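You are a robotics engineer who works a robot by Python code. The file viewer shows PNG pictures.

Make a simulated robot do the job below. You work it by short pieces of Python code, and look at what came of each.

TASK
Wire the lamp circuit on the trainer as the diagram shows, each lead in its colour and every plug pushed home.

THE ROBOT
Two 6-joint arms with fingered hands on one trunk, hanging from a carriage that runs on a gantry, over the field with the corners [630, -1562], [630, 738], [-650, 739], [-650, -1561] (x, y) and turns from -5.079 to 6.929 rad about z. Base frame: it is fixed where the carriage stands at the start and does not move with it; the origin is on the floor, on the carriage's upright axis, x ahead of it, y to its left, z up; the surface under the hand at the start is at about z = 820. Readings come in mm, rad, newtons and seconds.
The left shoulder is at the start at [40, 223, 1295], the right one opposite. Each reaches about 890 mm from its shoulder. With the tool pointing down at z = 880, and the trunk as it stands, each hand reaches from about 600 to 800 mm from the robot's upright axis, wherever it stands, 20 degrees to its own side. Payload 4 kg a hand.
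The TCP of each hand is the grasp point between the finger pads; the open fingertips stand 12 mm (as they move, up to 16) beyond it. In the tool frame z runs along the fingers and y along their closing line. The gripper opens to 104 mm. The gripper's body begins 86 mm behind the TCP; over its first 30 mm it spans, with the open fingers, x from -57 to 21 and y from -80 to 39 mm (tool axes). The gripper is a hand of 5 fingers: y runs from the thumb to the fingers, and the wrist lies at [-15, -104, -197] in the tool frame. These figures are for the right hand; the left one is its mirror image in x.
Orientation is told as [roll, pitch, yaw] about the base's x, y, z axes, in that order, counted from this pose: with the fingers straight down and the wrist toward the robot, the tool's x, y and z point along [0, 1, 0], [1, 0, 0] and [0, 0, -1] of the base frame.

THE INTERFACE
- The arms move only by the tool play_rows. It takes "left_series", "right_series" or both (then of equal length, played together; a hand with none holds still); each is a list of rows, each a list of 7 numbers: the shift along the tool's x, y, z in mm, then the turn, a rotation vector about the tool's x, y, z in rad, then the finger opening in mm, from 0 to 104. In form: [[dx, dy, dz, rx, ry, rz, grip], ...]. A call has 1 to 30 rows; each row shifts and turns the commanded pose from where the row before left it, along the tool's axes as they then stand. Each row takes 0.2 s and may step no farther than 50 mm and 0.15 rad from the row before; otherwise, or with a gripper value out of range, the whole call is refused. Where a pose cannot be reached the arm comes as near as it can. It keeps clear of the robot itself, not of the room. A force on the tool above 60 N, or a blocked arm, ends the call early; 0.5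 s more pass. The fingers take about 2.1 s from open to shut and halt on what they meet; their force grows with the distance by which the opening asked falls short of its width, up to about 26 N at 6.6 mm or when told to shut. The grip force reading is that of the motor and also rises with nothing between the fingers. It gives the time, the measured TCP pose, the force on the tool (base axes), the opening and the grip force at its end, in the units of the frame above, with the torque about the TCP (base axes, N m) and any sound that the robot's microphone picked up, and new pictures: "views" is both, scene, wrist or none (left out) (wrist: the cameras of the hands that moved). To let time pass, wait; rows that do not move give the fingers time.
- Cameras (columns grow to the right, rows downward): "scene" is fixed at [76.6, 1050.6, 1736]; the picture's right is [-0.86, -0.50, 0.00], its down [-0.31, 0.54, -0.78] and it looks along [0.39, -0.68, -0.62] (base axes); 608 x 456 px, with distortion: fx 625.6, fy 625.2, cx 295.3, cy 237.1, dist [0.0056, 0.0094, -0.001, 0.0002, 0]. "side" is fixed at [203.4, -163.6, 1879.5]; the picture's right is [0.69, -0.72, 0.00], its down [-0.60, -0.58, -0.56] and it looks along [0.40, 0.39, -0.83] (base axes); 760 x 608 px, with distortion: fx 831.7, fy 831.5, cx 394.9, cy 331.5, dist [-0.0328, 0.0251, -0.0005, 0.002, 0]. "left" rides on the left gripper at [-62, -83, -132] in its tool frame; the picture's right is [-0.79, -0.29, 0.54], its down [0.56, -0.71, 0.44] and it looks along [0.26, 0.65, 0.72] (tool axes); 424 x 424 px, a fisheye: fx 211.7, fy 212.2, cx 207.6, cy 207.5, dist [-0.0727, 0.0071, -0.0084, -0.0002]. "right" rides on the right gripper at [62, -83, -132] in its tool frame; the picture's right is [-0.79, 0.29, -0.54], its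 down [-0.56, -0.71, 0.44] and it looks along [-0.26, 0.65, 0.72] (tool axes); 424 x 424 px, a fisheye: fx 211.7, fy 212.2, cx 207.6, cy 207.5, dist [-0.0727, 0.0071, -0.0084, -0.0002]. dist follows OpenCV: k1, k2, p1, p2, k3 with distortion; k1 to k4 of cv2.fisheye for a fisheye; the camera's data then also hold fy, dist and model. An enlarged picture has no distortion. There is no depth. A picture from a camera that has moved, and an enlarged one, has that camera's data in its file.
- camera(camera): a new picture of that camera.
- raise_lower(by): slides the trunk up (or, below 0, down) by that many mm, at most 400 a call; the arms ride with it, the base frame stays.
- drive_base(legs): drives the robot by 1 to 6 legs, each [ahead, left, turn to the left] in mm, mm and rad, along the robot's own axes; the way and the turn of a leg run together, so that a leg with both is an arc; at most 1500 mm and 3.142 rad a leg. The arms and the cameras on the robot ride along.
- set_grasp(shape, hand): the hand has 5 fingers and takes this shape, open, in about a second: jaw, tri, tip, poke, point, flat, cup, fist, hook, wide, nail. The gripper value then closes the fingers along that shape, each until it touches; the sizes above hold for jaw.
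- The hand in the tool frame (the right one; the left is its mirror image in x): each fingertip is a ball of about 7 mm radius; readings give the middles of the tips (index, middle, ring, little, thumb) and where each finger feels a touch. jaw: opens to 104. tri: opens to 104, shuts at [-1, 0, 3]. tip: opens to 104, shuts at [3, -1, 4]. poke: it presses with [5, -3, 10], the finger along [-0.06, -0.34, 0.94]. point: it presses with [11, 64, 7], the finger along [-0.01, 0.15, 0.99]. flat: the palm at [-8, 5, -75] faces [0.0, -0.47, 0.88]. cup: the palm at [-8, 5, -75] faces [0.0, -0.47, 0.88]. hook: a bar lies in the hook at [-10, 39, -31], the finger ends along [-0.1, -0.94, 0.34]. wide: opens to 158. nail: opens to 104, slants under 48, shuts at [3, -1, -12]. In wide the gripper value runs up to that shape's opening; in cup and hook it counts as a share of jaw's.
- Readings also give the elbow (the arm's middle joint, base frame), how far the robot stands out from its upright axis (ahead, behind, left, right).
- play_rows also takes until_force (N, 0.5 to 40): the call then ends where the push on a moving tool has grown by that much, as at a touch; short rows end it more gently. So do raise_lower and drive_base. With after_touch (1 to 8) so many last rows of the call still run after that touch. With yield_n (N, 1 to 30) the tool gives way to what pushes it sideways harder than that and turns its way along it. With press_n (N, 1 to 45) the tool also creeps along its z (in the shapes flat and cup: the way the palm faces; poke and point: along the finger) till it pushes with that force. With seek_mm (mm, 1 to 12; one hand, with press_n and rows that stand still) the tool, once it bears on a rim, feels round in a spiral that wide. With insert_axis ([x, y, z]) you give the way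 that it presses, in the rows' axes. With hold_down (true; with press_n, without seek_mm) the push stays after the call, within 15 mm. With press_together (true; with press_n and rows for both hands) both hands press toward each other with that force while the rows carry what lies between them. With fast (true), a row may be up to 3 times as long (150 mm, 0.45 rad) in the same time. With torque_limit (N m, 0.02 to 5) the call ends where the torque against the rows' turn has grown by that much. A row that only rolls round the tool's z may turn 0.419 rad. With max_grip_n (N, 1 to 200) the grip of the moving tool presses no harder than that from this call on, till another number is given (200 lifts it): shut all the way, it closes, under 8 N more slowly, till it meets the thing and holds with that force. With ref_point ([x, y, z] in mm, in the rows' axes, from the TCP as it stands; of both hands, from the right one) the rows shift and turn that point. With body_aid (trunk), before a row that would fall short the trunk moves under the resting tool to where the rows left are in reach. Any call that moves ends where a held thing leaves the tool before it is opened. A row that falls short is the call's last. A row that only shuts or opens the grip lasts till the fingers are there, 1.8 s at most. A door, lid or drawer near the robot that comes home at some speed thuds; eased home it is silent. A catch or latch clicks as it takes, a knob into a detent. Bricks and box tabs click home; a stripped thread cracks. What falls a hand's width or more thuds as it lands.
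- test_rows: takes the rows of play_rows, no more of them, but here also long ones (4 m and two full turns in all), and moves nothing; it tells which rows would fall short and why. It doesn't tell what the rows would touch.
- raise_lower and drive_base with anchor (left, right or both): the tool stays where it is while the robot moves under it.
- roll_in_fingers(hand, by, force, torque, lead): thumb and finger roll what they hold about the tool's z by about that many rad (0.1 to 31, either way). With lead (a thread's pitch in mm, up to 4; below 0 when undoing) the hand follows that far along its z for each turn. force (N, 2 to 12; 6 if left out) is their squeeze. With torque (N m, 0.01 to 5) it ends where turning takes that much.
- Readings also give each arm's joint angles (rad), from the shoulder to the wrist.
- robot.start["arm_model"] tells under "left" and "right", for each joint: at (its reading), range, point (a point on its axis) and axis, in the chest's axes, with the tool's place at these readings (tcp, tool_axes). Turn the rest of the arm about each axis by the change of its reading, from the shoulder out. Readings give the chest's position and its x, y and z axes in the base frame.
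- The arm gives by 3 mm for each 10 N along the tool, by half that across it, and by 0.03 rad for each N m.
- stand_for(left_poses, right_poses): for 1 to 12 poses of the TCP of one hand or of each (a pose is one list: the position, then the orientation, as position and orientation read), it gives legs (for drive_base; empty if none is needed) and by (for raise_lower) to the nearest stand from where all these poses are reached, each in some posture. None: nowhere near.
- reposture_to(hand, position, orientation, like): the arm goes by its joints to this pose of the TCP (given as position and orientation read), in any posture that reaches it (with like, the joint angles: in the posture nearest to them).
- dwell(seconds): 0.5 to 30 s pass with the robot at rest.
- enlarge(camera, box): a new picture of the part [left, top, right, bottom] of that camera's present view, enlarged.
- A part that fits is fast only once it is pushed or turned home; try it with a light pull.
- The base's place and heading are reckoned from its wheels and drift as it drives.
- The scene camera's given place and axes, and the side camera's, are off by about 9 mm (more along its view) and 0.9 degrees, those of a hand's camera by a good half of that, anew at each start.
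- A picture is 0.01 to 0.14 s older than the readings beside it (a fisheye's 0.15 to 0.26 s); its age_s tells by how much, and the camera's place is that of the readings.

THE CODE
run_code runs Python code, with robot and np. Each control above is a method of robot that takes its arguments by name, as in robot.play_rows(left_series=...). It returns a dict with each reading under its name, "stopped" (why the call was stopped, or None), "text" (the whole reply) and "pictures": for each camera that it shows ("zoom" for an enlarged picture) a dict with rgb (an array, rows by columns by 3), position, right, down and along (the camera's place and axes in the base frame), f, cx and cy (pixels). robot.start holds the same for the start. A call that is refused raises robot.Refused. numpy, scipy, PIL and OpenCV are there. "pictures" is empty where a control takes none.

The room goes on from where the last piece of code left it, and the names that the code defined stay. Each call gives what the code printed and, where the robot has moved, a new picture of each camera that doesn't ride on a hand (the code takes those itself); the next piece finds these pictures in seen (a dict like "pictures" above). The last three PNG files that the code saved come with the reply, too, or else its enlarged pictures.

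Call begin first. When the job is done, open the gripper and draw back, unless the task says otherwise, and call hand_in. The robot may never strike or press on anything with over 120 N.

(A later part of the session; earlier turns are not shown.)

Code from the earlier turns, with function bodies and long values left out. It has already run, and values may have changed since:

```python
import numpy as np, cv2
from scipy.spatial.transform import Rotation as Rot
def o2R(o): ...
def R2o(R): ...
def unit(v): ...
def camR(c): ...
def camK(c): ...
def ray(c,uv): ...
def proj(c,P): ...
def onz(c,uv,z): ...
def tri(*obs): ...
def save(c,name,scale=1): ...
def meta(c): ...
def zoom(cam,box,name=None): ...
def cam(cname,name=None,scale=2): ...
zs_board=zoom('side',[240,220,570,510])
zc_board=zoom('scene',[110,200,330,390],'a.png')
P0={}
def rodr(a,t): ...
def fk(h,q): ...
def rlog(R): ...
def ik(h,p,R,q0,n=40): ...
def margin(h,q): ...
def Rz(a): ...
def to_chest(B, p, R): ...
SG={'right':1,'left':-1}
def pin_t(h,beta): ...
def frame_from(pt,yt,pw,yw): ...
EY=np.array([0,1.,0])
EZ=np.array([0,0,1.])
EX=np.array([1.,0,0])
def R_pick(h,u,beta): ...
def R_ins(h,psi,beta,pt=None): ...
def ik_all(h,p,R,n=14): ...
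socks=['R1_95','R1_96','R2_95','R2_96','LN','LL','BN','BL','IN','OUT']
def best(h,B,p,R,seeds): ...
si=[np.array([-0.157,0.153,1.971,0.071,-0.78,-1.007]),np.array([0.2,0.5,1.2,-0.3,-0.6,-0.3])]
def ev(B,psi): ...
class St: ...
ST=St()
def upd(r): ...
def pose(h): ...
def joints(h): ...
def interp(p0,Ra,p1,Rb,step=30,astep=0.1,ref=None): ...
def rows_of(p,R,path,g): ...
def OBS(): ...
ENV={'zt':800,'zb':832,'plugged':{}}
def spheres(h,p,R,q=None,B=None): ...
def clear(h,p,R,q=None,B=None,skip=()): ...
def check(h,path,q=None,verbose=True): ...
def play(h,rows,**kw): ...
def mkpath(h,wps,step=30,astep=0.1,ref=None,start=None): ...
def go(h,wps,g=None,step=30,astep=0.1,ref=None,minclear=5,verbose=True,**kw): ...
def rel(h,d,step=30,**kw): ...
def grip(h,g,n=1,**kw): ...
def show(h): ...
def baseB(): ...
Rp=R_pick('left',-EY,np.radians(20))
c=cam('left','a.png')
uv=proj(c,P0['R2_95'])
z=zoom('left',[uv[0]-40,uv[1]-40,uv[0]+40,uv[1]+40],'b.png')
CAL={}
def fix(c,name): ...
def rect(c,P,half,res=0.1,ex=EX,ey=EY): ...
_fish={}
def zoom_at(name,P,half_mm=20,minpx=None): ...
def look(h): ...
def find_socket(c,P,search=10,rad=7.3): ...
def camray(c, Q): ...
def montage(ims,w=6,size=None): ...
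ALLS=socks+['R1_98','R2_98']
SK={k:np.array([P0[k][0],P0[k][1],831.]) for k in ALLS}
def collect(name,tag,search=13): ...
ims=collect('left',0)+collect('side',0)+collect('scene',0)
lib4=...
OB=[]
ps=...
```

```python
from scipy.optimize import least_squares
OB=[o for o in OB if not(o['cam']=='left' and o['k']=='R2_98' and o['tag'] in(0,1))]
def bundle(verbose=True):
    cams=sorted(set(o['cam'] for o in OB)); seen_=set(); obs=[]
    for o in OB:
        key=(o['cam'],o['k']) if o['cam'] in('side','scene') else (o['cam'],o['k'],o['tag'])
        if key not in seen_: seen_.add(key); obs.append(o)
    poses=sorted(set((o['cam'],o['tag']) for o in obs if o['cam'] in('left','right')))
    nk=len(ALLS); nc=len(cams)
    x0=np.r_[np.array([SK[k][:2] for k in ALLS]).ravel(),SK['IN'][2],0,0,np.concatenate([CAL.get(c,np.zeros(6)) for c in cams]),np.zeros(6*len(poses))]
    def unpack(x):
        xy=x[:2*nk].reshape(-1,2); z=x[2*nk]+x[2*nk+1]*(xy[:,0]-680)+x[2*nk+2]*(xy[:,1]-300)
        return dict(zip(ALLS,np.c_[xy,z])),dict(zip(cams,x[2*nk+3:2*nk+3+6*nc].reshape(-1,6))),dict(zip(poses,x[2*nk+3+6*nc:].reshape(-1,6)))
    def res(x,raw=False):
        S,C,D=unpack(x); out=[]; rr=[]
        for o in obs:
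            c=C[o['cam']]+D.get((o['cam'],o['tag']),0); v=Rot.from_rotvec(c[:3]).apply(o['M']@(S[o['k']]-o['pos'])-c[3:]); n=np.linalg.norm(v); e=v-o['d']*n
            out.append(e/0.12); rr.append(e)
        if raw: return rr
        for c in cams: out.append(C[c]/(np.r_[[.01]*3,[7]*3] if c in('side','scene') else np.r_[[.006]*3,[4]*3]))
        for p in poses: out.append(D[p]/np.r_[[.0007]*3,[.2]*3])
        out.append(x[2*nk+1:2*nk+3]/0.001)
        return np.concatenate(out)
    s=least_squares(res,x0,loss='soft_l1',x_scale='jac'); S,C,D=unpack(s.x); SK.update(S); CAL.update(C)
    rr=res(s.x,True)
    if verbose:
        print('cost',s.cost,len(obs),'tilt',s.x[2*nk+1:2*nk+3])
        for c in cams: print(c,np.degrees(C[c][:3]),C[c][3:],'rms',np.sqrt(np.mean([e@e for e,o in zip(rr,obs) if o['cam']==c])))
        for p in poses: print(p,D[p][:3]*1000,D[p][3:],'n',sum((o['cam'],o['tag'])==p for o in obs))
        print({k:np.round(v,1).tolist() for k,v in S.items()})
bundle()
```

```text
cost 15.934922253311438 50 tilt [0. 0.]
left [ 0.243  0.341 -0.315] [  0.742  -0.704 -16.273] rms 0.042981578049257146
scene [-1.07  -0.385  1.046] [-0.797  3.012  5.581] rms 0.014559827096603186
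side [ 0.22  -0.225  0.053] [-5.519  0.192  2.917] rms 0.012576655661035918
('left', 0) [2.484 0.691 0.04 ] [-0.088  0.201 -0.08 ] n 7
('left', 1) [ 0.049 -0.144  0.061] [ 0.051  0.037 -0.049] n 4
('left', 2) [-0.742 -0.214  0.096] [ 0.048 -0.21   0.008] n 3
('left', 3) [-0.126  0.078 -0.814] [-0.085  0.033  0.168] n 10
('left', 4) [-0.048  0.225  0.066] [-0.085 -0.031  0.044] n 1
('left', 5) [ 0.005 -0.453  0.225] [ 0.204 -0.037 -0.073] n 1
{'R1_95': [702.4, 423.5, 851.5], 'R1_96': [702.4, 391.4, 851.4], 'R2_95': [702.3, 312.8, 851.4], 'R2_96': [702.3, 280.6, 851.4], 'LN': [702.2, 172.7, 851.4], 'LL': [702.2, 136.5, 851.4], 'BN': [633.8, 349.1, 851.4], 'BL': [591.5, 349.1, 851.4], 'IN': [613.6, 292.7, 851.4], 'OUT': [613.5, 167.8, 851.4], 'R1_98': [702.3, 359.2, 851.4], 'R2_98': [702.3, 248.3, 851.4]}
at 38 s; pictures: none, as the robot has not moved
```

```python
ENV.update(zt=820,zb=851.5)
def OBS():
    zt,zb=ENV['zt'],ENV['zb']
    o=[('table',(385,-900,zt-35),(960,505,zt)),('board',(555,92,zt),(806,472,zb)),('relay1',(735,362,zb),(802,416,zb+68)),('relay2',(735,250,zb),(802,305,zb+68)),
    ('lamp',(738,120,zb),(802,186,zb+105)),('breaker',(575,386,zb),(634,460,zb+48)),('switch',(582,197,zb),(640,264,zb+22)),('card',(812,50,zt),(1000,520,1250)),('roll',(525,-20,zt),(570,30,zt+50)),('stuff',(420,-900,zt),(900,-30,zt+70))]
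    for k,s in ENV['plugged'].items(): o.append(('plug'+k,(s[0]-8,s[1]-8,zb),(s[0]+8,s[1]+8,zb+55)))
    return o
upd(robot.dwell(seconds=0.5)); collect('left',7,8)
ps=[([640,270,930],R_ins('left',np.radians(-50),np.radians(45))),
    ([630,380,950],R_ins('left',np.radians(-30),np.radians(42))),
    ([680,330,960],R_ins('left',np.radians(-60),np.radians(50))),
    ([560,300,950],R_ins('left',np.radians(-45),np.radians(45))),
    ([540,400,1000],R_ins('left',np.radians(-30),np.radians(85))),
    ([540,380,930],R_pick('left',-EY,np.radians(40))),
    ([520,280,900],R_pick('left',-EY,np.radians(40)))]
for i,w in enumerate(ps):
    go('left',[w],minclear=15,verbose=False); upd(robot.dwell(seconds=0.5)); collect('left',i+8,8)
bundle()
```

```text
left 7  R2_95(2.4,1.1|0.97 0.03 8.2) R2_96(2.4,0.9|0.97 0.03 8.1) LN(2.4,0.3|0.97 0.03 8.2) LL(2.4,0.1|0.97 0.04 8.2) IN(1.9,1.0|0.98 0.03 8.2) OUT(2.0,0.2|0.98 0.03 8.2) R1_98(2.4,1.4|0.97 0.04 8.2) R2_98(2.4,0.7|0.98 0.03 8.2)
left 8  R1_95(0.4,1.7|0.97 0.04 8.2) R1_96(0.3,1.5|0.97 0.05 8.2) R2_95(-0.1,1.1|0.97 0.04 8.2) R2_96(-0.2,1.0|0.97 0.05 8.1) LN(-0.7,1.0|0.97 0.04 8.1) LL(-0.9,1.1|0.97 0.03 8.1) BN(-0.0,1.4|0.97 0.03 8.2) BL(-0.0,1.4|0.97 0.03 8.2) IN(-0.2,1.1|0.97 0.03 8.2) OUT(-0.5,0.9|0.97 0.03 8.1) R1_98(0.1,1.3|0.98 0.05 8.2) R2_98(-0.4,1.0|0.97 0.04 8.1)
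left 9  R1_95(-0.2,-1.5|0.97 0.04 8.2) R1_96(-0.2,-1.7|0.98 0.04 8.2) R2_95(-0.2,-2.1|0.97 0.04 8.2) R2_96(-0.2,-2.3|0.97 0.03 8.1) LN(-0.3,-2.8|0.97 0.03 8.2) LL(-0.2,-3.1|0.97 0.03 8.2) BN(-0.6,-1.8|0.98 0.03 8.2) BL(-0.8,-1.9|0.98 0.03 8.2) IN(-0.7,-2.2|0.98 0.03 8.2) R1_98(-0.2,-1.8|0.98 0.04 8.2) R2_98(-0.2,-2.4|0.97 0.03 8.2)
left 10  R1_95(0.6,0.0|0.97 0.03 8.2) R1_96(0.6,-0.0|0.98 0.04 8.2) R2_95(0.5,-0.1|0.98 0.03 8.2) R2_96(0.4,-0.1|0.97 0.03 8.1) LN(0.2,-0.3|0.97 0.03 8.1) LL(0.1,-0.3|0.98 0.04 8.1) BN(0.4,0.1|0.98 0.03 8.2) BL(0.4,0.1|0.98 0.03 8.2) IN(0.3,-0.0|0.98 0.03 8.2) OUT(0.1,-0.1|0.98 0.03 8.1) R1_98(0.5,-0.0|0.98 0.03 8.2) R2_98(0.3,-0.2|0.98 0.03 8.2)
left 11  R1_95(-3.1,-1.3|0.96 0.07 8.1) R1_96(-3.3,-1.1|0.97 0.07 8.1) R2_95(-3.6,-0.6|0.96 0.06 8.1) R2_96(-3.7,-0.3|0.95 0.06 8.0) LN(-4.2,0.7|0.96 0.05 8.0) LL(-4.5,1.1|0.96 0.05 8.0) BN(-2.6,-0.7|0.96 0.04 8.1) BL(-2.2,-0.5|0.97 0.03 8.1) IN(-2.6,-0.3|0.97 0.03 8.1) OUT(-3.1,0.7|0.96 0.03 8.0) R1_98(-3.4,-0.9|0.97 0.06 8.1) R2_98(-3.9,-0.0|0.96 0.05 8.0)
left 12  R1_95(1.4,-0.6|0.98 0.04 8.1) R1_96!(2.5,8.8|0.46 1.90 7.5) R2_95(1.4,-0.4|0.98 0.04 8.1) R2_96(1.4,-0.4|0.97 0.04 8.1) LN(1.4,-0.2|0.98 0.04 8.1) LL(1.4,-0.1|0.97 0.03 8.1) BN(1.4,-0.4|0.98 0.03 8.1) BL(1.5,-0.5|0.98 0.03 8.1) IN(1.4,-0.3|0.98 0.03 8.1) OUT(1.5,-0.1|0.98 0.03 8.1) R1_98(1.4,-0.5|0.98 0.04 8.2) R2_98(1.4,-0.3|0.98 0.04 8.1)
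left 13  R1_95!(-8.7,-8.1|0.25 0.66 8.4) R1_96!(-8.4,2.0|0.25 0.58 8.6) R2_95(1.1,-0.0|0.98 0.04 8.1) R2_96(1.0,-0.0|0.97 0.04 8.1) LN(1.0,0.1|0.98 0.05 8.1) LL(0.9,0.1|0.97 0.04 8.1) BN!(9.5,0.1|0.60 0.73 8.0) BL(1.0,0.1|0.98 0.03 8.1) IN(0.9,0.2|0.98 0.03 8.1) OUT(0.9,0.4|0.98 0.04 8.1) R1_98!(0.9,-0.1|0.52 0.68 8.3) R2_98(1.0,0.0|0.98 0.04 8.2)
left 14  R1_95!(7.9,-1.2|0.42 0.67 8.3) R1_96!(-1.5,6.2|0.27 0.65 8.5) R2_95!(5.1,-6.1|0.45 1.13 8.3) R2_96(-0.4,0.3|0.95 0.04 8.1) LN(-0.6,0.7|0.97 0.04 8.1) LL(-0.6,0.9|0.97 0.04 8.1) BN!(1.7,5.2|0.56 0.65 8.3) BL!(9.0,1.6|0.41 1.89 7.8) IN!(-0.2,-0.1|0.41 0.57 8.1) OUT(-0.3,0.8|0.97 0.04 8.1) R1_98!(9.2,0.8|0.21 0.53 8.2) R2_98(-0.5,0.4|0.97 0.04 8.1)
cost 61.13744341205291 129 tilt [0.    0.001]
left [ 0.294  0.324 -0.273] [  1.592  -2.095 -12.46 ] rms 0.045053625313645096
scene [-1.085 -0.348  1.049] [-1.743  3.301 14.289] rms 0.019681236589699818
side [ 0.289 -0.112  0.047] [-0.417 -0.834  8.222] rms 0.018150782216246893
('left', 0) [ 2.307  0.298 -0.079] [-0.006  0.168  0.006] n 7
('left', 1) [ 0.109 -0.356 -0.013] [ 0.086  0.04  -0.03 ] n 4
('left', 2) [-0.565  0.144  0.033] [-0.049 -0.166  0.038] n 3
('left', 3) [-0.721  0.399 -1.379] [-0.555 -0.059  0.221] n 10
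('left', 4) [-0.452  0.173  0.286] [-0.079 -0.621  0.015] n 1
('left', 5) [-0.026 -0.357  0.206] [ 0.156 -0.044 -0.054] n 1
('left', 7) [ 0.037 -0.992 -0.501] [ 0.524  0.071 -0.282] n 8
('left', 8) [-0.774  1.225  1.005] [-0.116 -0.734  0.287] n 12
('left', 9) [ 0.315 -0.218 -1.116] [0.217 0.175 1.028] n 11
('left', 10) [ 0.779 -0.091  0.003] [ 0.019  0.104 -0.051] n 12
('left', 11) [-0.135  2.495  0.808] [-1.043 -0.168  0.258] n 12
('left', 12) [ 0.137 -0.419 -0.366] [-0.009  0.163 -1.205] n 11
('left', 13) [ 1.299 -0.384  0.326] [ 0.123  0.441 -0.132] n 8
('left', 14) [-0.361  0.047  0.092] [-0.035 -0.033 -0.177] n 5
{'R1_95': [704.4, 421.5, 850.2], 'R1_96': [704.4, 389.5, 850.1], 'R2_95': [704.4, 311.1, 850.0], 'R2_96': [704.4, 279.1, 850.0], 'LN': [704.5, 171.6, 849.9], 'LL': [704.5, 135.4, 849.8], 'BN': [636.1, 347.3, 850.1], 'BL': [594.0, 347.3, 850.1], 'IN': [616.1, 291.1, 850.0], 'OUT': [616.1, 166.6, 849.9], 'R1_98': [704.4, 357.4, 850.1], 'R2_98': [704.4, 246.9, 850.0]}
at 54 s; pictures: scene, side, 364_zoom.png, 365_zoom.png, 366_zoom.png
```

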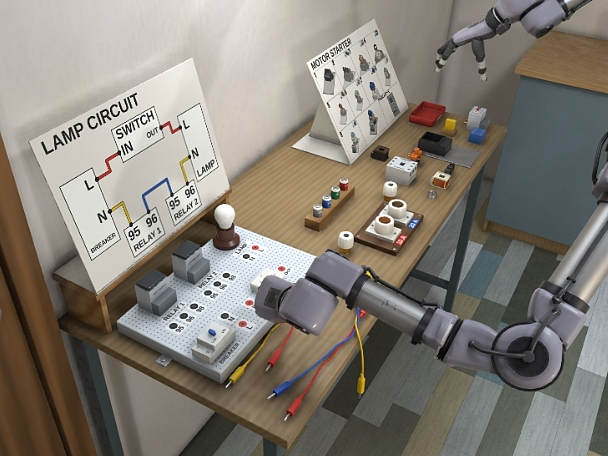

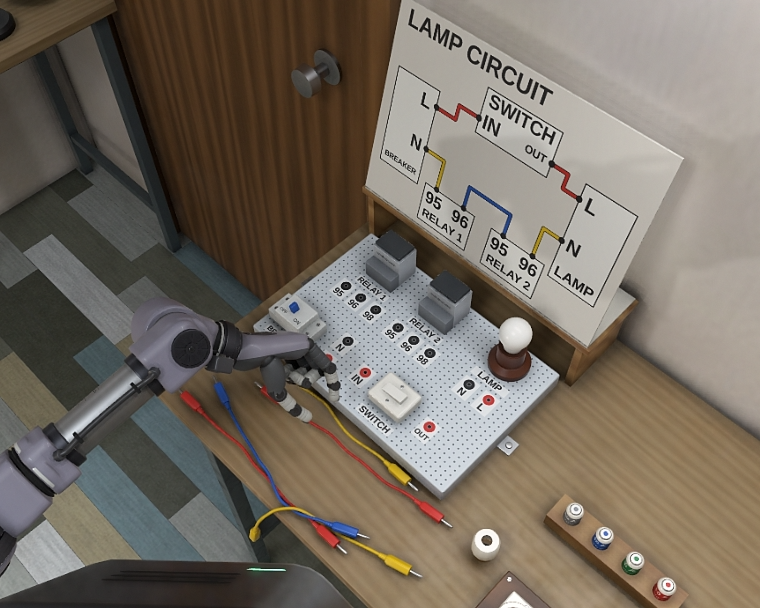

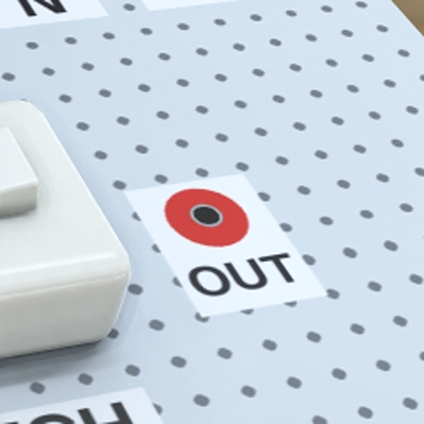

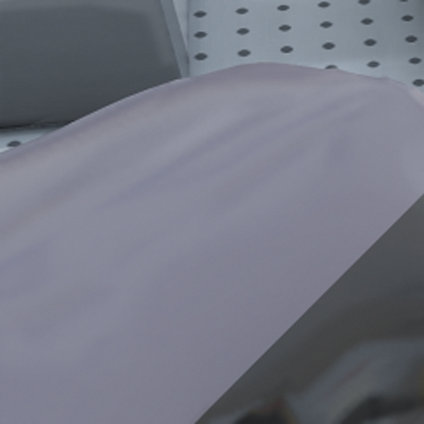

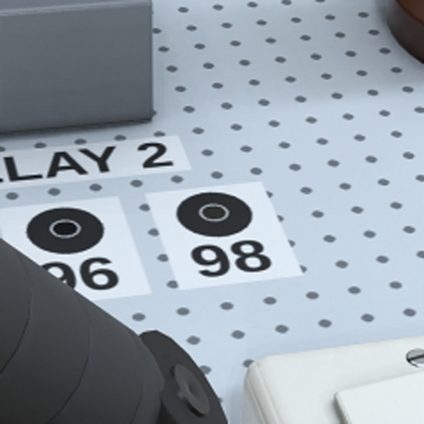

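```python
ENV['zb']=850
go('left',[([510,190,900],R_pick('left',-EY,np.radians(40)))],minclear=15); upd(robot.dwell(seconds=0.5)); look('left')
def grid_im(c,P,half,res,step=10,ex=EX,ey=EY):
    im,g=rect(c,P,half,res,ex,ey); im=im.copy(); n=len(g)
    for v in np.arange(-(half//step)*step,half+1,step):
        i=int(round((half-v)/res))
        for k in range(0,n,6): im[min(i,n-1),k]=(255,255,255); im[k,min(i,n-1)]=(255,255,255)
    return im
Pc=np.array([535,85,826.5]); ims=[]
for nm in('left','side','scene'):
    c=zoom_at(nm,Pc,55); ims.append(grid_im(c,Pc,45,0.18))
save(np.hstack(ims),'a.png'); save(zoom_at('left',Pc,45),'b.png',1.5)
```

```text
check: fails 0 margin 0.69 jump 0.10 clear (49.7, 'switch', 'h19') q [ 0.06  0.59  1.83  1.11 -1.07  0.33]
at 55 s; pictures: scene, side, a.png, b.png
```

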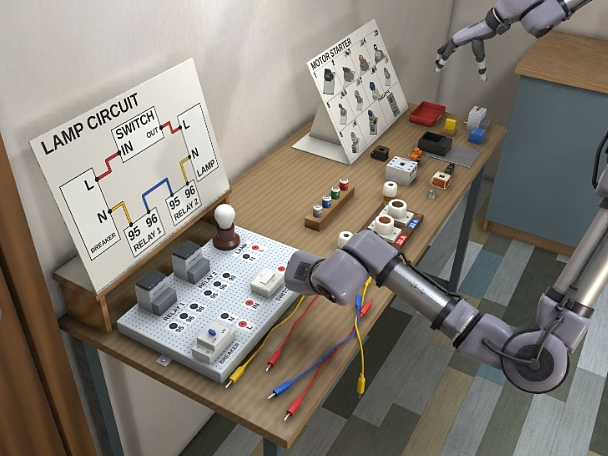

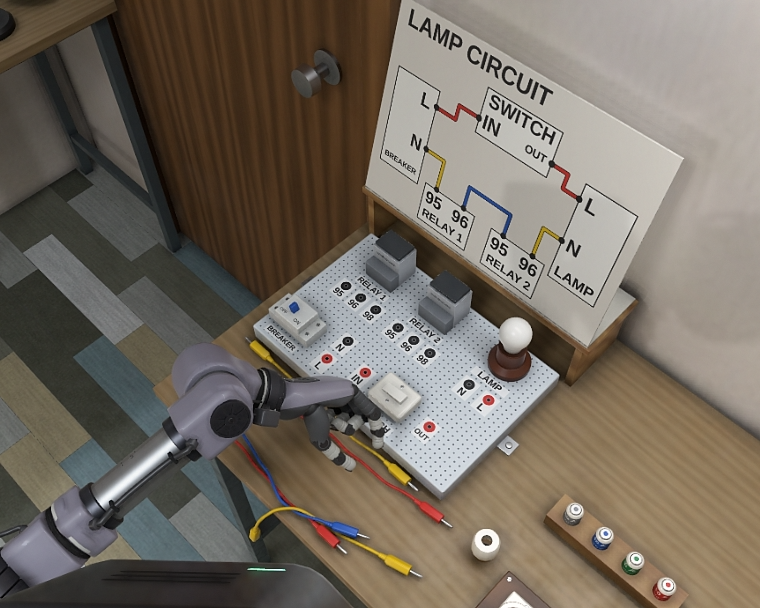

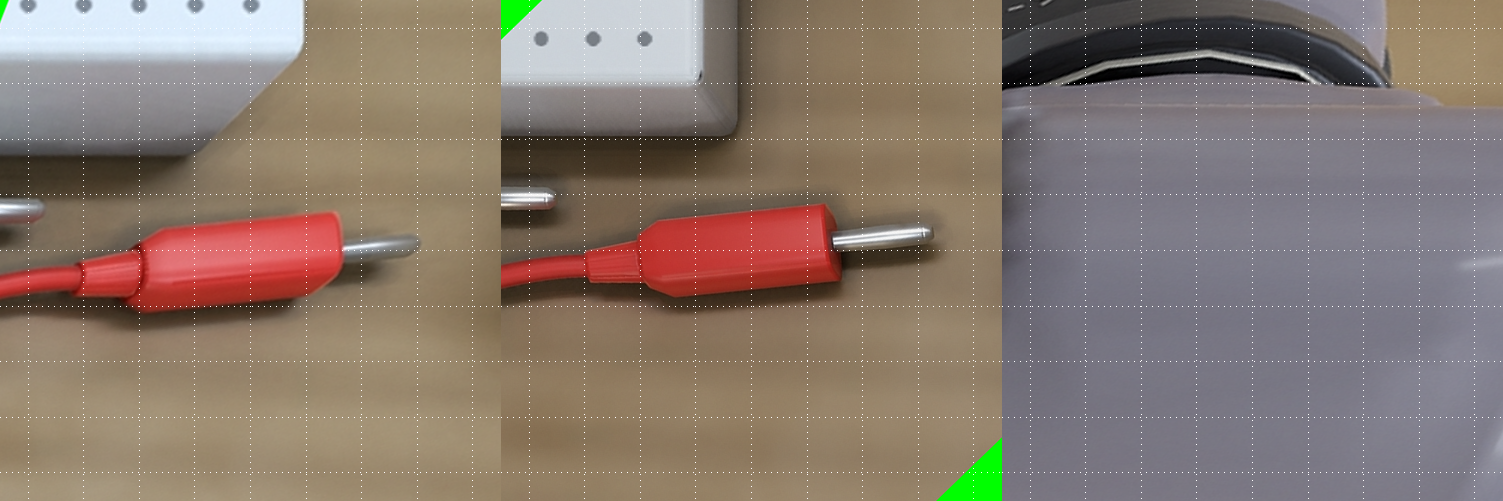

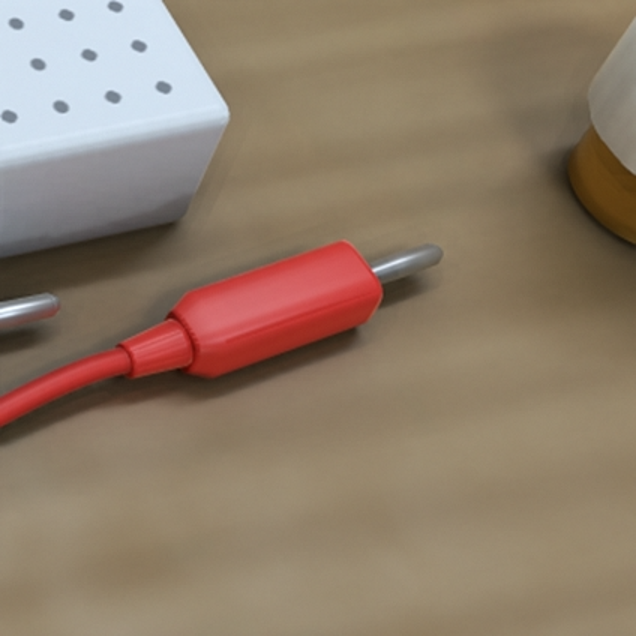

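```python
lib5=r'''
from scipy.optimize import least_squares
from scipy.spatial import ConvexHull
DIM=dict(w=6.0,h=6.0,rc=2.5,s0=18.,s1=48.,s2=52.,s3=62.,rt=4.3,r2=3.7,r3=2.6)
def ring(s,w,h,rc):
    out=[]
    for k,(a,b) in enumerate([(1,1),(-1,1),(-1,-1),(1,-1)]):
        for t in np.linspace(0,np.pi/2,4)+k*np.pi/2: out.append([-s,a*(w-rc)+rc*np.cos(t),b*(h-rc)+rc*np.sin(t)])
    return out
def parts(D=None):
    D=D or DIM
    body=np.array(ring(D['s0'],D['w']-.4,D['h']-.4,D['rc'])+ring(D['s0']+.5,D['w'],D['h'],D['rc'])+ring(D['s1'],D['w'],D['h'],D['rc'])+ring(D['s2'],D['rt'],D['rt'],D['rt']*.7))
    boot=np.array(ring(D['s2'],D['r2'],D['r2'],D['r2']*.99)+ring(D['s3'],D['r3'],D['r3'],D['r3']*.99))
    pin=np.array(ring(0,.9,.9,.89)+ring(2,2,2,1.99)+ring(18,2,2,1.99))
    return body,boot,pin
def chroma(rgb,col):
    f=cv2.GaussianBlur(rgb.astype(np.float32),(0,0),1.0); R,G,B=f[...,0],f[...,1],f[...,2]; s=R+G+B+20
    return {'red':(R-G)/s-0.15,'yellow':np.minimum((G-B)/s-0.2,0.3-(R-G)/s),'blue':(B-R)/s-0.15}[col]
def sdf(uv,poly):
    H=ConvexHull(poly).equations; return (uv@H[:,:2].T+H[:,2]).max(1)
def plugR(u,roll=0):
    u=unit(u); a=np.cross(EZ,u) if abs(u[2])<0.9 else np.cross(EX,u); a=unit(a); return np.c_[u,a,np.cross(u,a)]@rodr(EX,roll)
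def edge_pts(c,col):
    m=(chroma(c['rgb'],col)>0).astype(np.uint8); cs,_=cv2.findContours(m,cv2.RETR_LIST,cv2.CHAIN_APPROX_NONE); cs=[x for x in cs if len(x)>30]
    if not cs: return np.zeros((0,2))
    p=np.vstack(cs).reshape(-1,2).astype(float); H,W=m.shape; p=p[(p[:,0]>1)&(p[:,1]>1)&(p[:,0]<W-2)&(p[:,1]<H-2)]
    return p[::3]
def fit_plug(cs,col,T,Q,gates=(8,4,2,1),prior=None,dims=(),verbose=True):
    T=np.array(T,float); E=[edge_pts(c,col) for c in cs]; D0=dict(DIM)
    def model(x):
        D=dict(D0); D.update(zip(dims,x[6:])); Q2=Q@Rot.from_rotvec(x[3:6]/30).as_matrix(); T2=T-35*Q[:,0]+x[:3]+35*Q2[:,0]
        return T2,Q2,D
    def dist(x,Es):
        T2,Q2,D=model(x); b,bo,_=parts(D); out=[]
        for c,e in zip(cs,Es):
            s=camR(c)[2]@(T-30*Q[:,0]-c['position'])/c['f']
            out.append((np.minimum(sdf(e,proj(c,T2+b@Q2.T)),sdf(e,proj(c,T2+bo@Q2.T)))+0.5)*s if len(e) else np.zeros(0))
        return out
    x=np.r_[np.zeros(6),[D0[k] for k in dims]]
    for gate in gates:
        d=dist(x,E); T2,Q2,_=model(x); Es=[]
        for c,e,dd in zip(cs,E,d):
            a,b=proj(c,[T2-20*Q2[:,0],T2-60*Q2[:,0]]); t=(e-a)@(b-a)/((b-a)@(b-a))
            Es.append(e[(np.abs(dd)<gate)&((t<1.0)|(dd<0.5*gate)&(t<1.04))])
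        def f(x):
            r=np.concatenate(dist(x,Es)); sc=gate/5; r=np.sign(r)*sc*np.sqrt(np.log1p((r/sc)**2))
            T2,Q2,_=model(x); ex=prior(T2,Q2) if prior else []
            return np.r_[r,x[:6]*np.array([.01,.01,.01,.03,.01,.01]),ex]
        x=least_squares(f,x,diff_step=None,x_scale=1.0,max_nfev=40).x
    T2,Q2,D=model(x); d=dist(x,Es)
    if verbose: print('fit tip',np.round(T2,1),'axis',Q2[:,0],'n',[len(a) for a in d],'rms',[round(float(np.sqrt(np.mean(a**2))),2) if len(a) else None for a in d],{k:round(D[k],2) for k in dims})
    fit_plug.score=sum(float(np.exp(-(a/0.3)**2).sum()) for a in d)
    return T2,Q2
def overlay(c,T,Q,size=420,marks=()):
    im=c['rgb'].copy(); k=size/im.shape[0]; im=cv2.resize(im,None,fx=k,fy=k,interpolation=cv2.INTER_AREA if k<1 else cv2.INTER_CUBIC)
    if T is not None:
        for p in parts():
            uv=(proj(c,T+p@Q.T)+.5)*k-.5; h=uv[ConvexHull(uv).vertices]; cv2.polylines(im,[np.round(h*16).astype(np.int32)],True,(0,255,0),1,cv2.LINE_AA,4)
    for m in marks:
        uv=(proj(c,m)+.5)*k-.5; cv2.drawMarker(im,(int(round(uv[0])),int(round(uv[1]))),(0,255,255),cv2.MARKER_CROSS,9,1)
    return im
def flat_prior(z):
    return lambda T,Q:[(T[2]-35*Q[2,0]-z)*1.0,Q[2,0]*30,Q[2,1]*10]
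'''
open('lib5.py','w').write(lib5); exec(lib5)
cs=[zoom_at(n,Pc,45) for n in('left','side')]
T,Q=fit_plug(cs,'red',[538,53,825.5],plugR([0.1,-1,0]),dims=('w','h','rc','s1','s2','rt','r2','r3'))
print(Q)
T,Q=fit_plug(cs,'red',[538,53,825.5],plugR([0.1,-1,0]))
save(np.hstack([overlay(c,T,Q,600) for c in cs]),'a.png')
```

```text
fit tip [535.4  52.7 835.1] axis [-0.038 -0.92   0.39 ] n [50, 164] rms [0.63, 0.25] {'w': np.float64(6.92), 'h': np.float64(0.16), 'rc': np.float64(0.16), 's1': np.float64(29.46), 's2': np.float64(54.52), 'rt': np.float64(6.8), 'r2': np.float64(2.64), 'r3': np.float64(4.2)}
[[-0.038  0.966 -0.258]
 [-0.92   0.067  0.386]
 [ 0.39   0.252  0.886]]
fit tip [539.9  53.  821.5] axis [ 0.132 -0.987 -0.095] n [15, 190] rms [0.66, 0.21] {}
at 55 s; pictures: a.png
```

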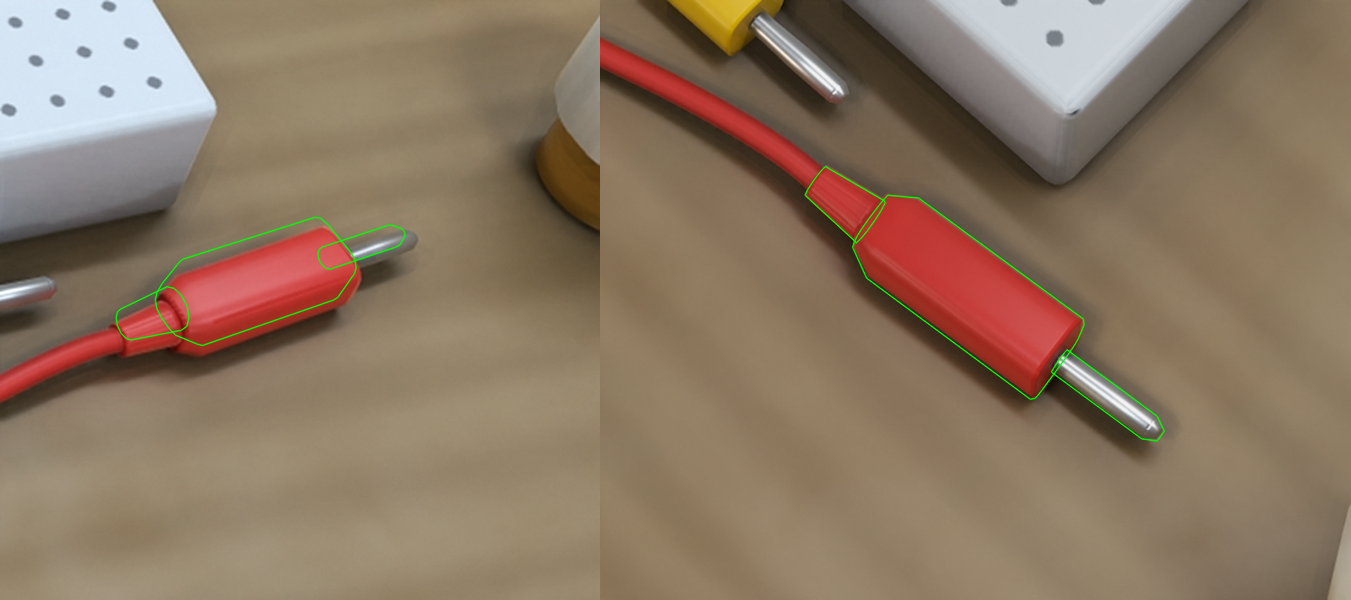

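```python
lib6=r'''
def fit_plug(cs,col,T,Q,gates=(8,5,3,1.5,0.8),prior=None,dims=(),verbose=True,off=0.7):
    T=np.array(T,float); E=[edge_pts(c,col) for c in cs]; D0=dict(DIM); nv=len(cs); nd=len(dims)
    offs=np.broadcast_to(off,(nv,)); sc_=[camR(c)[2]@(T-30*Q[:,0]-c['position'])/c['f'] for c in cs]
    def model(x):
        D=dict(D0); D.update(zip(dims,x[6:6+nd])); Q2=Q@Rot.from_rotvec(x[3:6]/30).as_matrix(); T2=T-35*Q[:,0]+x[:3]+35*Q2[:,0]
        return T2,Q2,D
    def dist(x,Es):
        T2,Q2,D=model(x); b,bo,_=parts(D); out=[]; O=x[6+nd:].reshape(-1,2)
        for c,e,s,o in zip(cs,Es,sc_,O):
            out.append((np.minimum(sdf(e-o/s,proj(c,T2+b@Q2.T)),sdf(e-o/s,proj(c,T2+bo@Q2.T)))+0.5)*s if len(e) else np.zeros(0))
        return out
    x=np.r_[np.zeros(6),[D0[k] for k in dims],np.zeros(2*nv)]; x0=x.copy()
    for gate in gates:
        d=dist(x,E); T2,Q2,_=model(x); Es=[]
        for c,e,dd in zip(cs,E,d):
            a,b=proj(c,[T2-20*Q2[:,0],T2-60*Q2[:,0]]); t=(e-a)@(b-a)/((b-a)@(b-a))
            Es.append(e[(np.abs(dd)<gate)&(t<1.0)])
        def f(x):
            r=np.concatenate(dist(x,Es)); sc=gate/3; r=np.sign(r)*sc*np.sqrt(np.log1p((r/sc)**2))
            T2,Q2,_=model(x); ex=prior(T2,Q2) if prior else []
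            return np.r_[r,x[:6]*np.array([.02,.02,.02,.1,.02,.02])*gate,(x-x0)[6:6+nd]*gate,x[6+nd:]/np.repeat(offs,2)*0.7,ex]
        x=least_squares(f,x,max_nfev=30).x
    T2,Q2,D=model(x); d=dist(x,Es)
    if verbose: print('fit tip',np.round(T2,1),'axis',Q2[:,0],'n',[len(a) for a in d],'rms',[round(float(np.sqrt(np.mean(a**2))),2) if len(a) else None for a in d],'off',np.round(x[6+nd:],1),{k:round(float(D[k]),2) for k in dims} or '')
    fit_plug.score=sum(float(np.exp(-(a/0.3)**2).sum()) for a in d); fit_plug.D=D
    return T2,Q2
'''
open('lib6.py','w').write(lib6); exec(lib6)
T,Q=fit_plug(cs,'red',[538,53,825.5],plugR([0.1,-1,0]),dims=('w','h','rc','s1','s2','rt','r2','r3'),prior=lambda T,Q:[Q[2,0]*100,Q[2,1]*100])
print(Q)
T,Q=fit_plug(cs,'red',[538,53,825.5],plugR([0.1,-1,0]))
save(np.hstack([overlay(c,T,Q,500) for c in cs]),'a.png')
c=look('left')
for k in ('LN','LL','OUT','R2_98'):
    z=zoom_at('left',SK[k],20); q=find_socket(z,SK[k],5); print(k,q[0]-SK[k],q[1])
```

```text
fit tip [538.   52.7 824.2] axis [ 0.102 -0.995  0.001] n [116, 188] rms [0.16, 0.11] off [ 0.3  0.9  0.7 -0.7] {'w': 6.03, 'h': 6.2, 'rc': 2.67, 's1': 48.32, 's2': 52.37, 'rt': 4.69, 'r2': 4.12, 'r3': 3.07}
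[[ 0.102  0.995 -0.001]
 [-0.995  0.102  0.001]
 [ 0.001  0.     1.   ]]
fit tip [537.2  53.1 826.3] axis [ 0.084 -0.995  0.047] n [117, 189] rms [0.26, 0.25] off [ 0.1  0.9  0.8 -0.7] 
LN [-2.876  1.417  0.   ] 0.96795034
LL [-2.875  1.562  0.   ] 0.9708676
OUT [-3.443  0.495  0.   ] 0.3137259
R2_98 [ 5.095 -0.022  0.   ] 0.2794577
at 55 s; pictures: a.png
```

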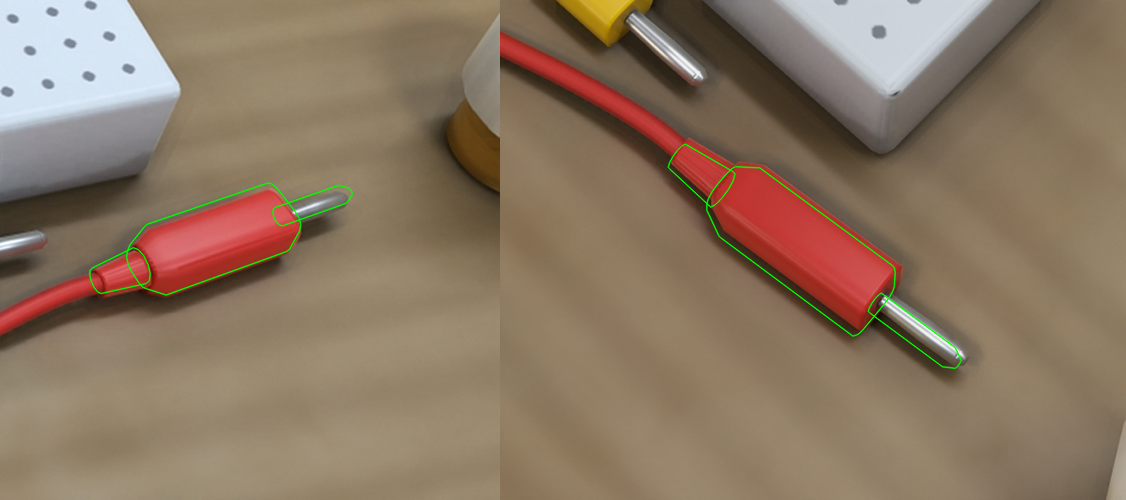

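```python
DIM.update(w=6.08,h=6.08,rc=2.6,s1=48.3,s2=52.3,rt=4.65,r2=4.1,r3=3.05)
a=fix(zs_board,'side'); b=fix(zc_board,'scene')
pts={'brk top FL':((122,161),(248,330)),'brk top BL':((149,153),(248,330)),'lever':((149,178),(284,313)),'brk scr1':((175,238),(275,363)),
 'sw1':((374,348),(403,180)),'r1top':((361,50),(139,189)),'r2top':((477,138),(224,117)),'bulb':((611,238),(315,34)),'FR':((456,567),(548,142)),'FL':((65,221),(305,415)),'BL':((311,29),(58,290))}
for k,(p,q) in pts.items(): X,e=tri((a,p),(b,q)); print(k,np.round(X,1),np.round(e[0],1))
def OBS():
    zt,zb=ENV['zt'],ENV['zb']
    o=[('table',(388,-900,zt-35),(960,505,zt)),('board',(557,89,zt),(806,469,zb)),
    ('relay1s',(742,367,zb),(765,413,zb+33)),('relay1',(760,367,zb),(801,413,zb+67)),('relay2s',(742,256,zb),(765,302,zb+33)),('relay2',(760,256,zb),(801,302,zb+67)),
    ('lampbase',(740,123,zb),(802,185,zb+14)),('lamp',(749,132,zb),(793,176,zb+105)),('breakerb',(586,384,zb),(626,462,zb+24)),('breaker',(586,400,zb),(626,446,zb+40)),('lever',(598,418,zb),(612,434,zb+52)),
    ('switch',(586,200,zb),(638,260,zb+22)),('card',(812,50,zt),(1000,520,1250)),('roll',(528,-15,zt),(566,25,zt+50)),('stuff',(420,-900,zt),(900,-30,zt+70))]
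    for k,s in ENV['plugged'].items(): o.append(('plug'+k,(s[0]-7,s[1]-7,zb),(s[0]+7,s[1]+7,zb+55)))
    return o
def draw_boxes(c):
    im=c['rgb'].copy()
    for n,lo,hi in OBS():
        if n in('stuff','card'): continue
        V=np.array([[x,y,z] for x in(lo[0],hi[0]) for y in(lo[1],hi[1]) for z in(lo[2],hi[2])],float); uv=proj(c,V)
        for i in range(8):
            for j in range(i):
                if bin(i^j).count('1')==1: cv2.line(im,tuple(int(v) for v in uv[i]),tuple(int(v) for v in uv[j]),(0,200,0),1,cv2.LINE_AA)
    return im
save(draw_boxes(a),'a.png'); save(draw_boxes(b),'b.png',1.3)
def draw_hand(c,h):
    im=c['rgb'].copy(); p,R=pose(h)
    for C,r,n in spheres(h,p,R,joints(h),baseB()):
        uv=proj(c,C); rr=r*c['f']/(camR(c)[2]@(C-c['position'])); cv2.circle(im,(int(uv[0]),int(uv[1])),int(rr),(0,255,0),1,cv2.LINE_AA)
    return im
p,R=pose('left'); C=p+R@np.array([0,-30,-70])
save(draw_hand(zoom_at('side',C,140),'left'),'c.png')
```

```text
brk top FL [611.7 454.1 891.9] 6.8
brk top BL [625.1 447.4 884.1] 0.4
lever [606.7 425.8 893.4] 0.4
brk scr1 [620.3 419.2 818.9] 5.3
sw1 [626.6 228.9 872.2] 0.0
r1top [779.4 388.9 911.7] 0.9
r2top [779.7 277.6 910.9] 0.5
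bulb [770.7 153.3 927.2] 0.0
FR [557.5  91.6 848.7] 0.3
FL [558.9 468.2 847.9] 0.0
BL [806.3 467.5 848.4] 0.2
at 55 s; pictures: a.png, b.png, c.png
```

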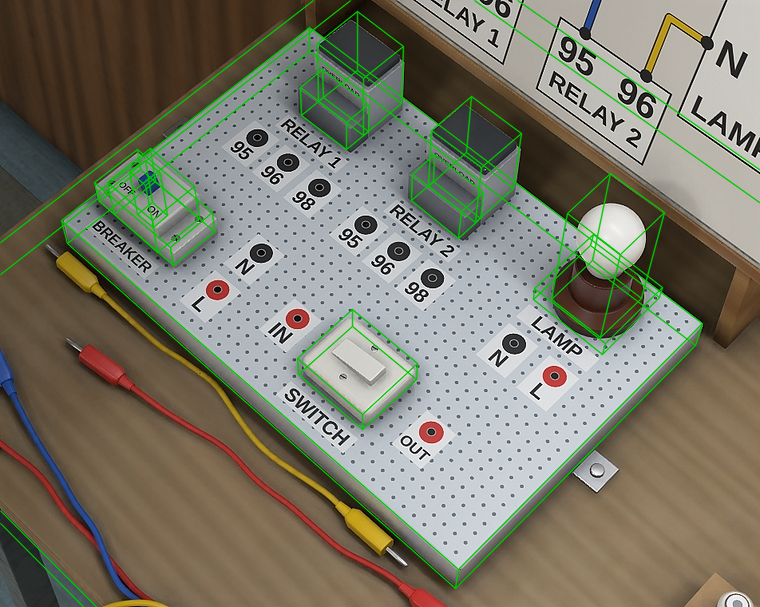

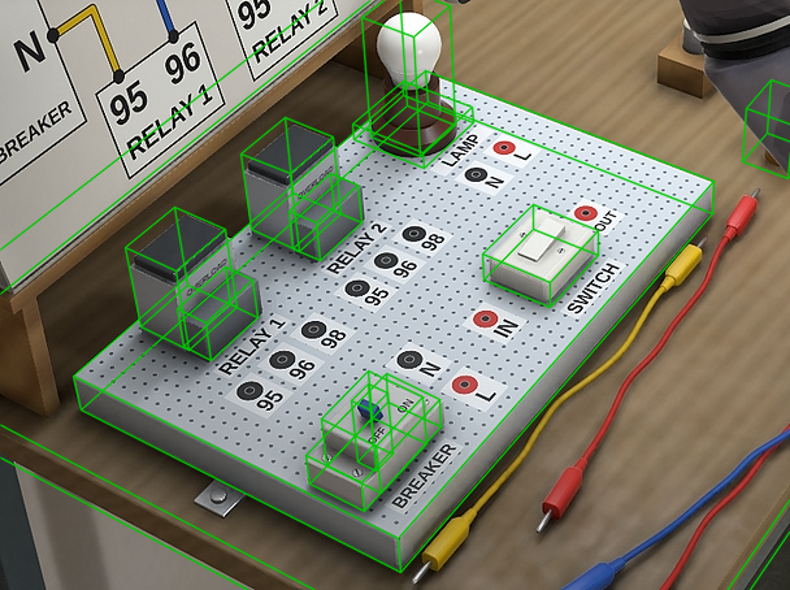

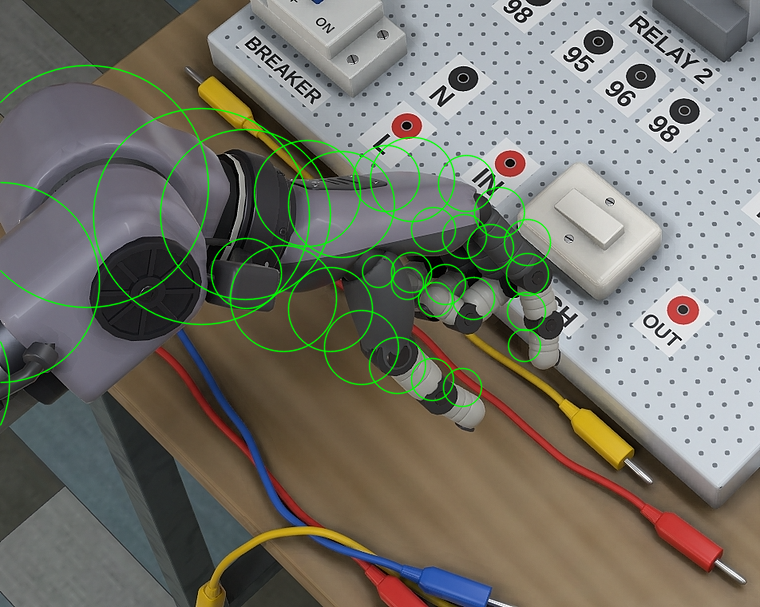

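```python
grip('left',12); p,R=pose('left'); show('left')
c=zoom_at('side',p+R@np.array([0,-10,-50]),100)
im1=grid_im(c,p+R@np.array([-4,0,-40]),70,0.25,10,ex=-R[:,2],ey=-R[:,1])
go('left',[([520,330,1000],R_ins('left',np.radians(-20),np.radians(60)))],minclear=15); p,R=pose('left')
c=zoom_at('scene',p+R@np.array([20,0,-50]),100); print(R.T@unit(c['position']-p))
im2=grid_im(c,p+R@np.array([44,0,-40]),70,0.25,10,ex=-R[:,2],ey=-R[:,1])
save(np.hstack([im1,im2]),'a.png'); save(draw_hand(c,'left'),'b.png')
```

```text
left [511.4, 190.3, 900.5] [-0.7, -0.001, 0.0] F [-0.14, -0.1, -0.01] w 14.2 gf 0.1 tips [-6.1, 7.2, 2.4] [-0.9, -8.8, 1.5] []
check: fails 0 margin 0.46 jump 0.07 clear (62.3, 'switch', 'h19') q [ 0.19  0.53  2.05  0.27 -1.43 -0.34]
[ 0.733 -0.594 -0.332]
at 60 s; pictures: scene, side, a.png, b.png
```

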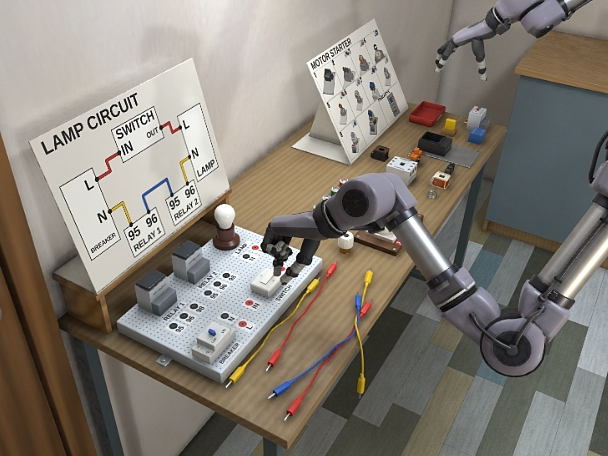

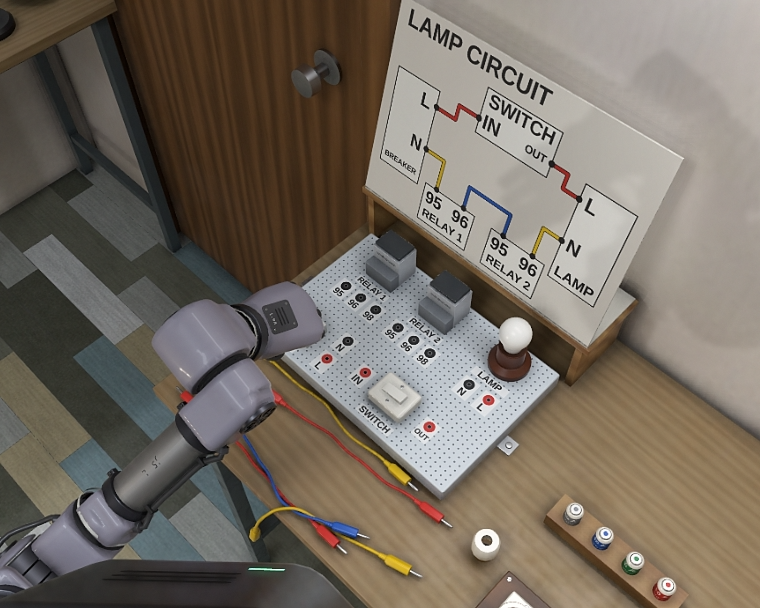

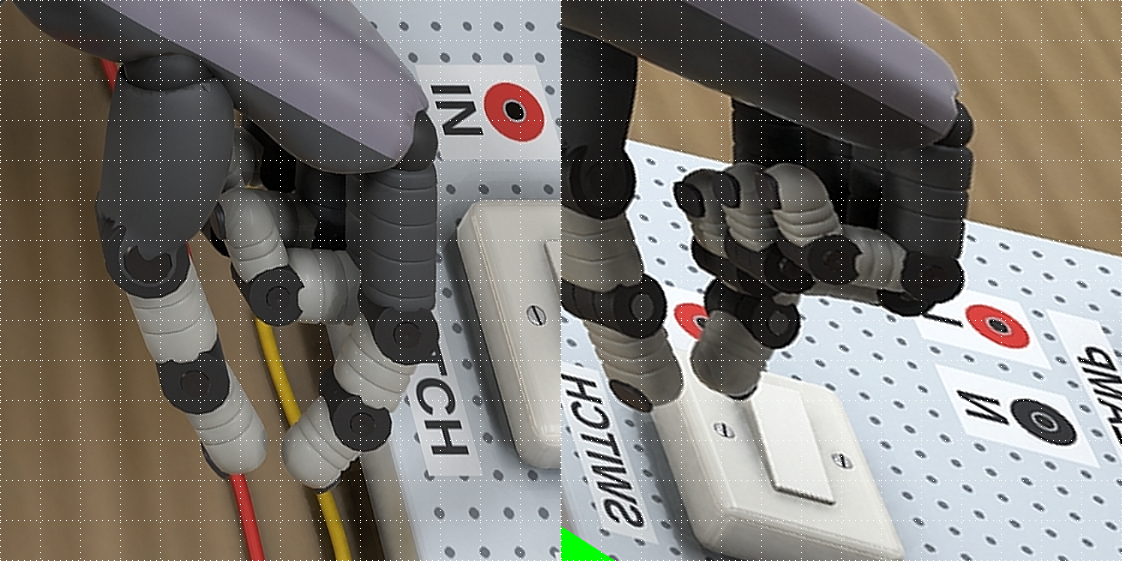

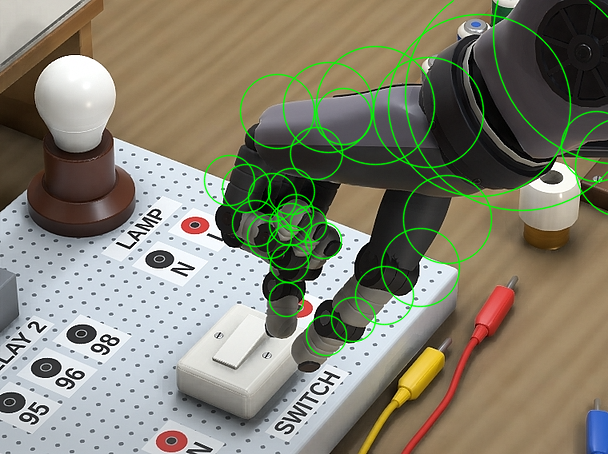

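```python
HS=[((6,16,3),7.5),((7,26,-7),8.5),((8,30,-17),8.5),((9,34,-28),10),((10,33,-45),10),((10,32,-60),10),((11,30,-78),12),
 ((0,-17,2),8),((0,-27,-16),9),((0,-32,-30),9),((0,-37,-44),11.5),((0,-35,-62),15),((0,-32,-82),15),
 ((-10,-4,-47),8),((-10,0,-35),8.5),((-10,25,-35),10),((-26,-6,-55),8),((-28,0,-40),8.5),((-30,25,-38),10),((-42,-10,-62),8),((-46,-3,-45),8.5),((-49,20,-43),8.5),((-48,22,-65),10),((-45,18,-88),14),((-15,20,-92),16),
 ((-38,-15,-108),20),((2,-15,-108),20),((-15,-55,-135),38),((62,-83,-132),19),((35,-83,-140),12)]
beta=np.radians(36); PIN=np.array([3.,0,2.5])
def pinch(h): return PIN*[SG[h],1,1]
def tcp_for(h,G,R): return np.array(G,float)-R@pinch(h)
h='left'; B=baseB()
def table(k,plugged,h='left',psis=range(20,-121,-10)):
    ENV['plugged']={j:SK[j] for j in plugged}; s=''
    for psi in psis:
        R=R_ins(h,np.radians(psi),beta); p=tcp_for(h,SK[k]+[0,0,21],R)
        c=[x for x in clear(h,p,R) if x[1]!='board'][0]
        q=best(h,B,p,R,si+[np.array([.2,.4,1.4,1.2,-1,-1.6]),np.array([.2,.2,1.4,-1,-1,0.])]) if h=='left' else None
        s+=' %d:%d%s%s'%(psi,c[0],c[1].replace('plug','')[:5] if c[0]<12 else '','' if q is not None else '*')
    ENV['plugged']={}; print(k,plugged,'\n  ',s)
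table('R1_95',[]);table('R1_95',['R1_96','R2_95']);table('R1_96',['R1_95']);table('R1_96',['R1_95','BN']);table('R2_95',['R1_95','R1_96','BN']);table('R2_96',['R2_95','BN','IN','BL'])
table('LN',['R2_96']);table('LN',['R2_96','LL','OUT']);table('LL',['LN','OUT']);table('OUT',['LN','LL']);table('BN',['R1_95','R1_96','R2_95']);table('IN',['BN','BL']);table('BL',['BN','IN'])
```

```text
R1_95 [] 
    20:-8relay* 10:-8relay* 0:-6relay -10:0relay -20:5relay -30:11relay -40:13 -50:12 -60:12 -70:13* -80:15* -90:13* -100:10break* -110:7lever* -120:7lever*
R1_95 ['R1_96', 'R2_95'] 
    20:-8relay* 10:-8relay* 0:-6R1_96 -10:-5R1_96 -20:-4R1_96 -30:-6R1_96 -40:-10R1_96 -50:-10R1_96 -60:-9R1_96 -70:-8R1_96* -80:-8R1_96* -90:-5R1_96* -100:-1R1_96* -110:2R1_96* -120:4R1_96*
R1_96 ['R1_95'] 
    20:-8relay* 10:-8relay* 0:-3relay -10:2relay -20:8relay -30:8R1_95 -40:6R1_95 -50:3R1_95 -60:1R1_95 -70:0R1_95 -80:0R1_95* -90:-2R1_95* -100:-7R1_95* -110:-9R1_95* -120:-9R1_95*
R1_96 ['R1_95', 'BN'] 
    20:-8relay* 10:-8relay* 0:-3relay -10:2relay -20:-2BN -30:-2BN -40:3BN -50:3R1_95 -60:1R1_95 -70:-2BN -80:-5BN* -90:-3BN* -100:-7R1_95* -110:-9R1_95* -120:-9R1_95*
R2_95 ['R1_95', 'R1_96', 'BN'] 
    20:-8relay* 10:-8relay* 0:-6relay -10:0relay -20:5relay -30:11relay -40:15 -50:14 -60:7BN -70:0BN -80:-5BN -90:-2BN -100:-4break* -110:-14lever* -120:-3break*
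R2_96 ['R2_95', 'BN', 'IN', 'BL'] 
    20:-8relay* 10:-8relay* 0:-3relay -10:2relay -20:8relay -30:8R2_95 -40:6R2_95 -50:3R2_95 -60:1R2_95 -70:0R2_95 -80:0R2_95 -90:-2R2_95 -100:-7R2_95* -110:-9R2_95* -120:-9lever*
LN ['R2_96'] 
    20:-10lamp* 10:-5lamp* 0:0lamp -10:5lamp -20:8lampb -30:11lampb -40:15 -50:19 -60:21 -70:24 -80:25 -90:20 -100:17 -110:22 -120:19*
LN ['R2_96', 'LL', 'OUT'] 
    20:-10lamp* 10:-5lamp* 0:-2LL -10:-1LL -20:-1LL -30:-6LL -40:-10LL -50:-10LL -60:-9LL -70:-8LL -80:-6LL -90:-4LL -100:0OUT -110:-3OUT -120:0OUT*
LL ['LN', 'OUT'] 
    20:-6stuff* 10:-3stuff* 0:4lampb -10:6lampb -20:9lampb -30:12 -40:9LN -50:7LN -60:5LN -70:4LN -80:2LN -90:-2LN -100:-7LN -110:-9LN -120:-9LN*
OUT ['LN', 'LL'] 
    20:16 10:13 0:13 -10:20 -20:18 -30:15 -40:13 -50:11switc -60:10switc -70:8switc -80:6switc -90:4switc -100:4switc -110:3switc -120:3switc
BN ['R1_95', 'R1_96', 'R2_95'] 
    20:2R2_95 10:10R2_95 0:17 -10:22 -20:21 -30:19 -40:16 -50:14 -60:13 -70:9break -80:7break -90:5break -100:3break -110:0break* -120:0break*
IN ['BN', 'BL'] 
    20:6switc 10:9switc 0:7switc -10:2switc -20:-1switc -30:-2switc -40:-2switc -50:-3switc -60:-4switc -70:-5switc -80:-4switc -90:-3switc -100:-4BL -110:-9BL -120:-9BL*
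BL ['BN', 'IN'] 
    20:-7BN 10:-1BN 0:-7IN -10:-10IN -20:-10IN -30:-2IN -40:0IN -50:5IN -60:12 -70:12 -80:9break -90:6break -100:4break -110:3break -120:0break*
at 60 s; pictures: none, as the robot has not moved
```

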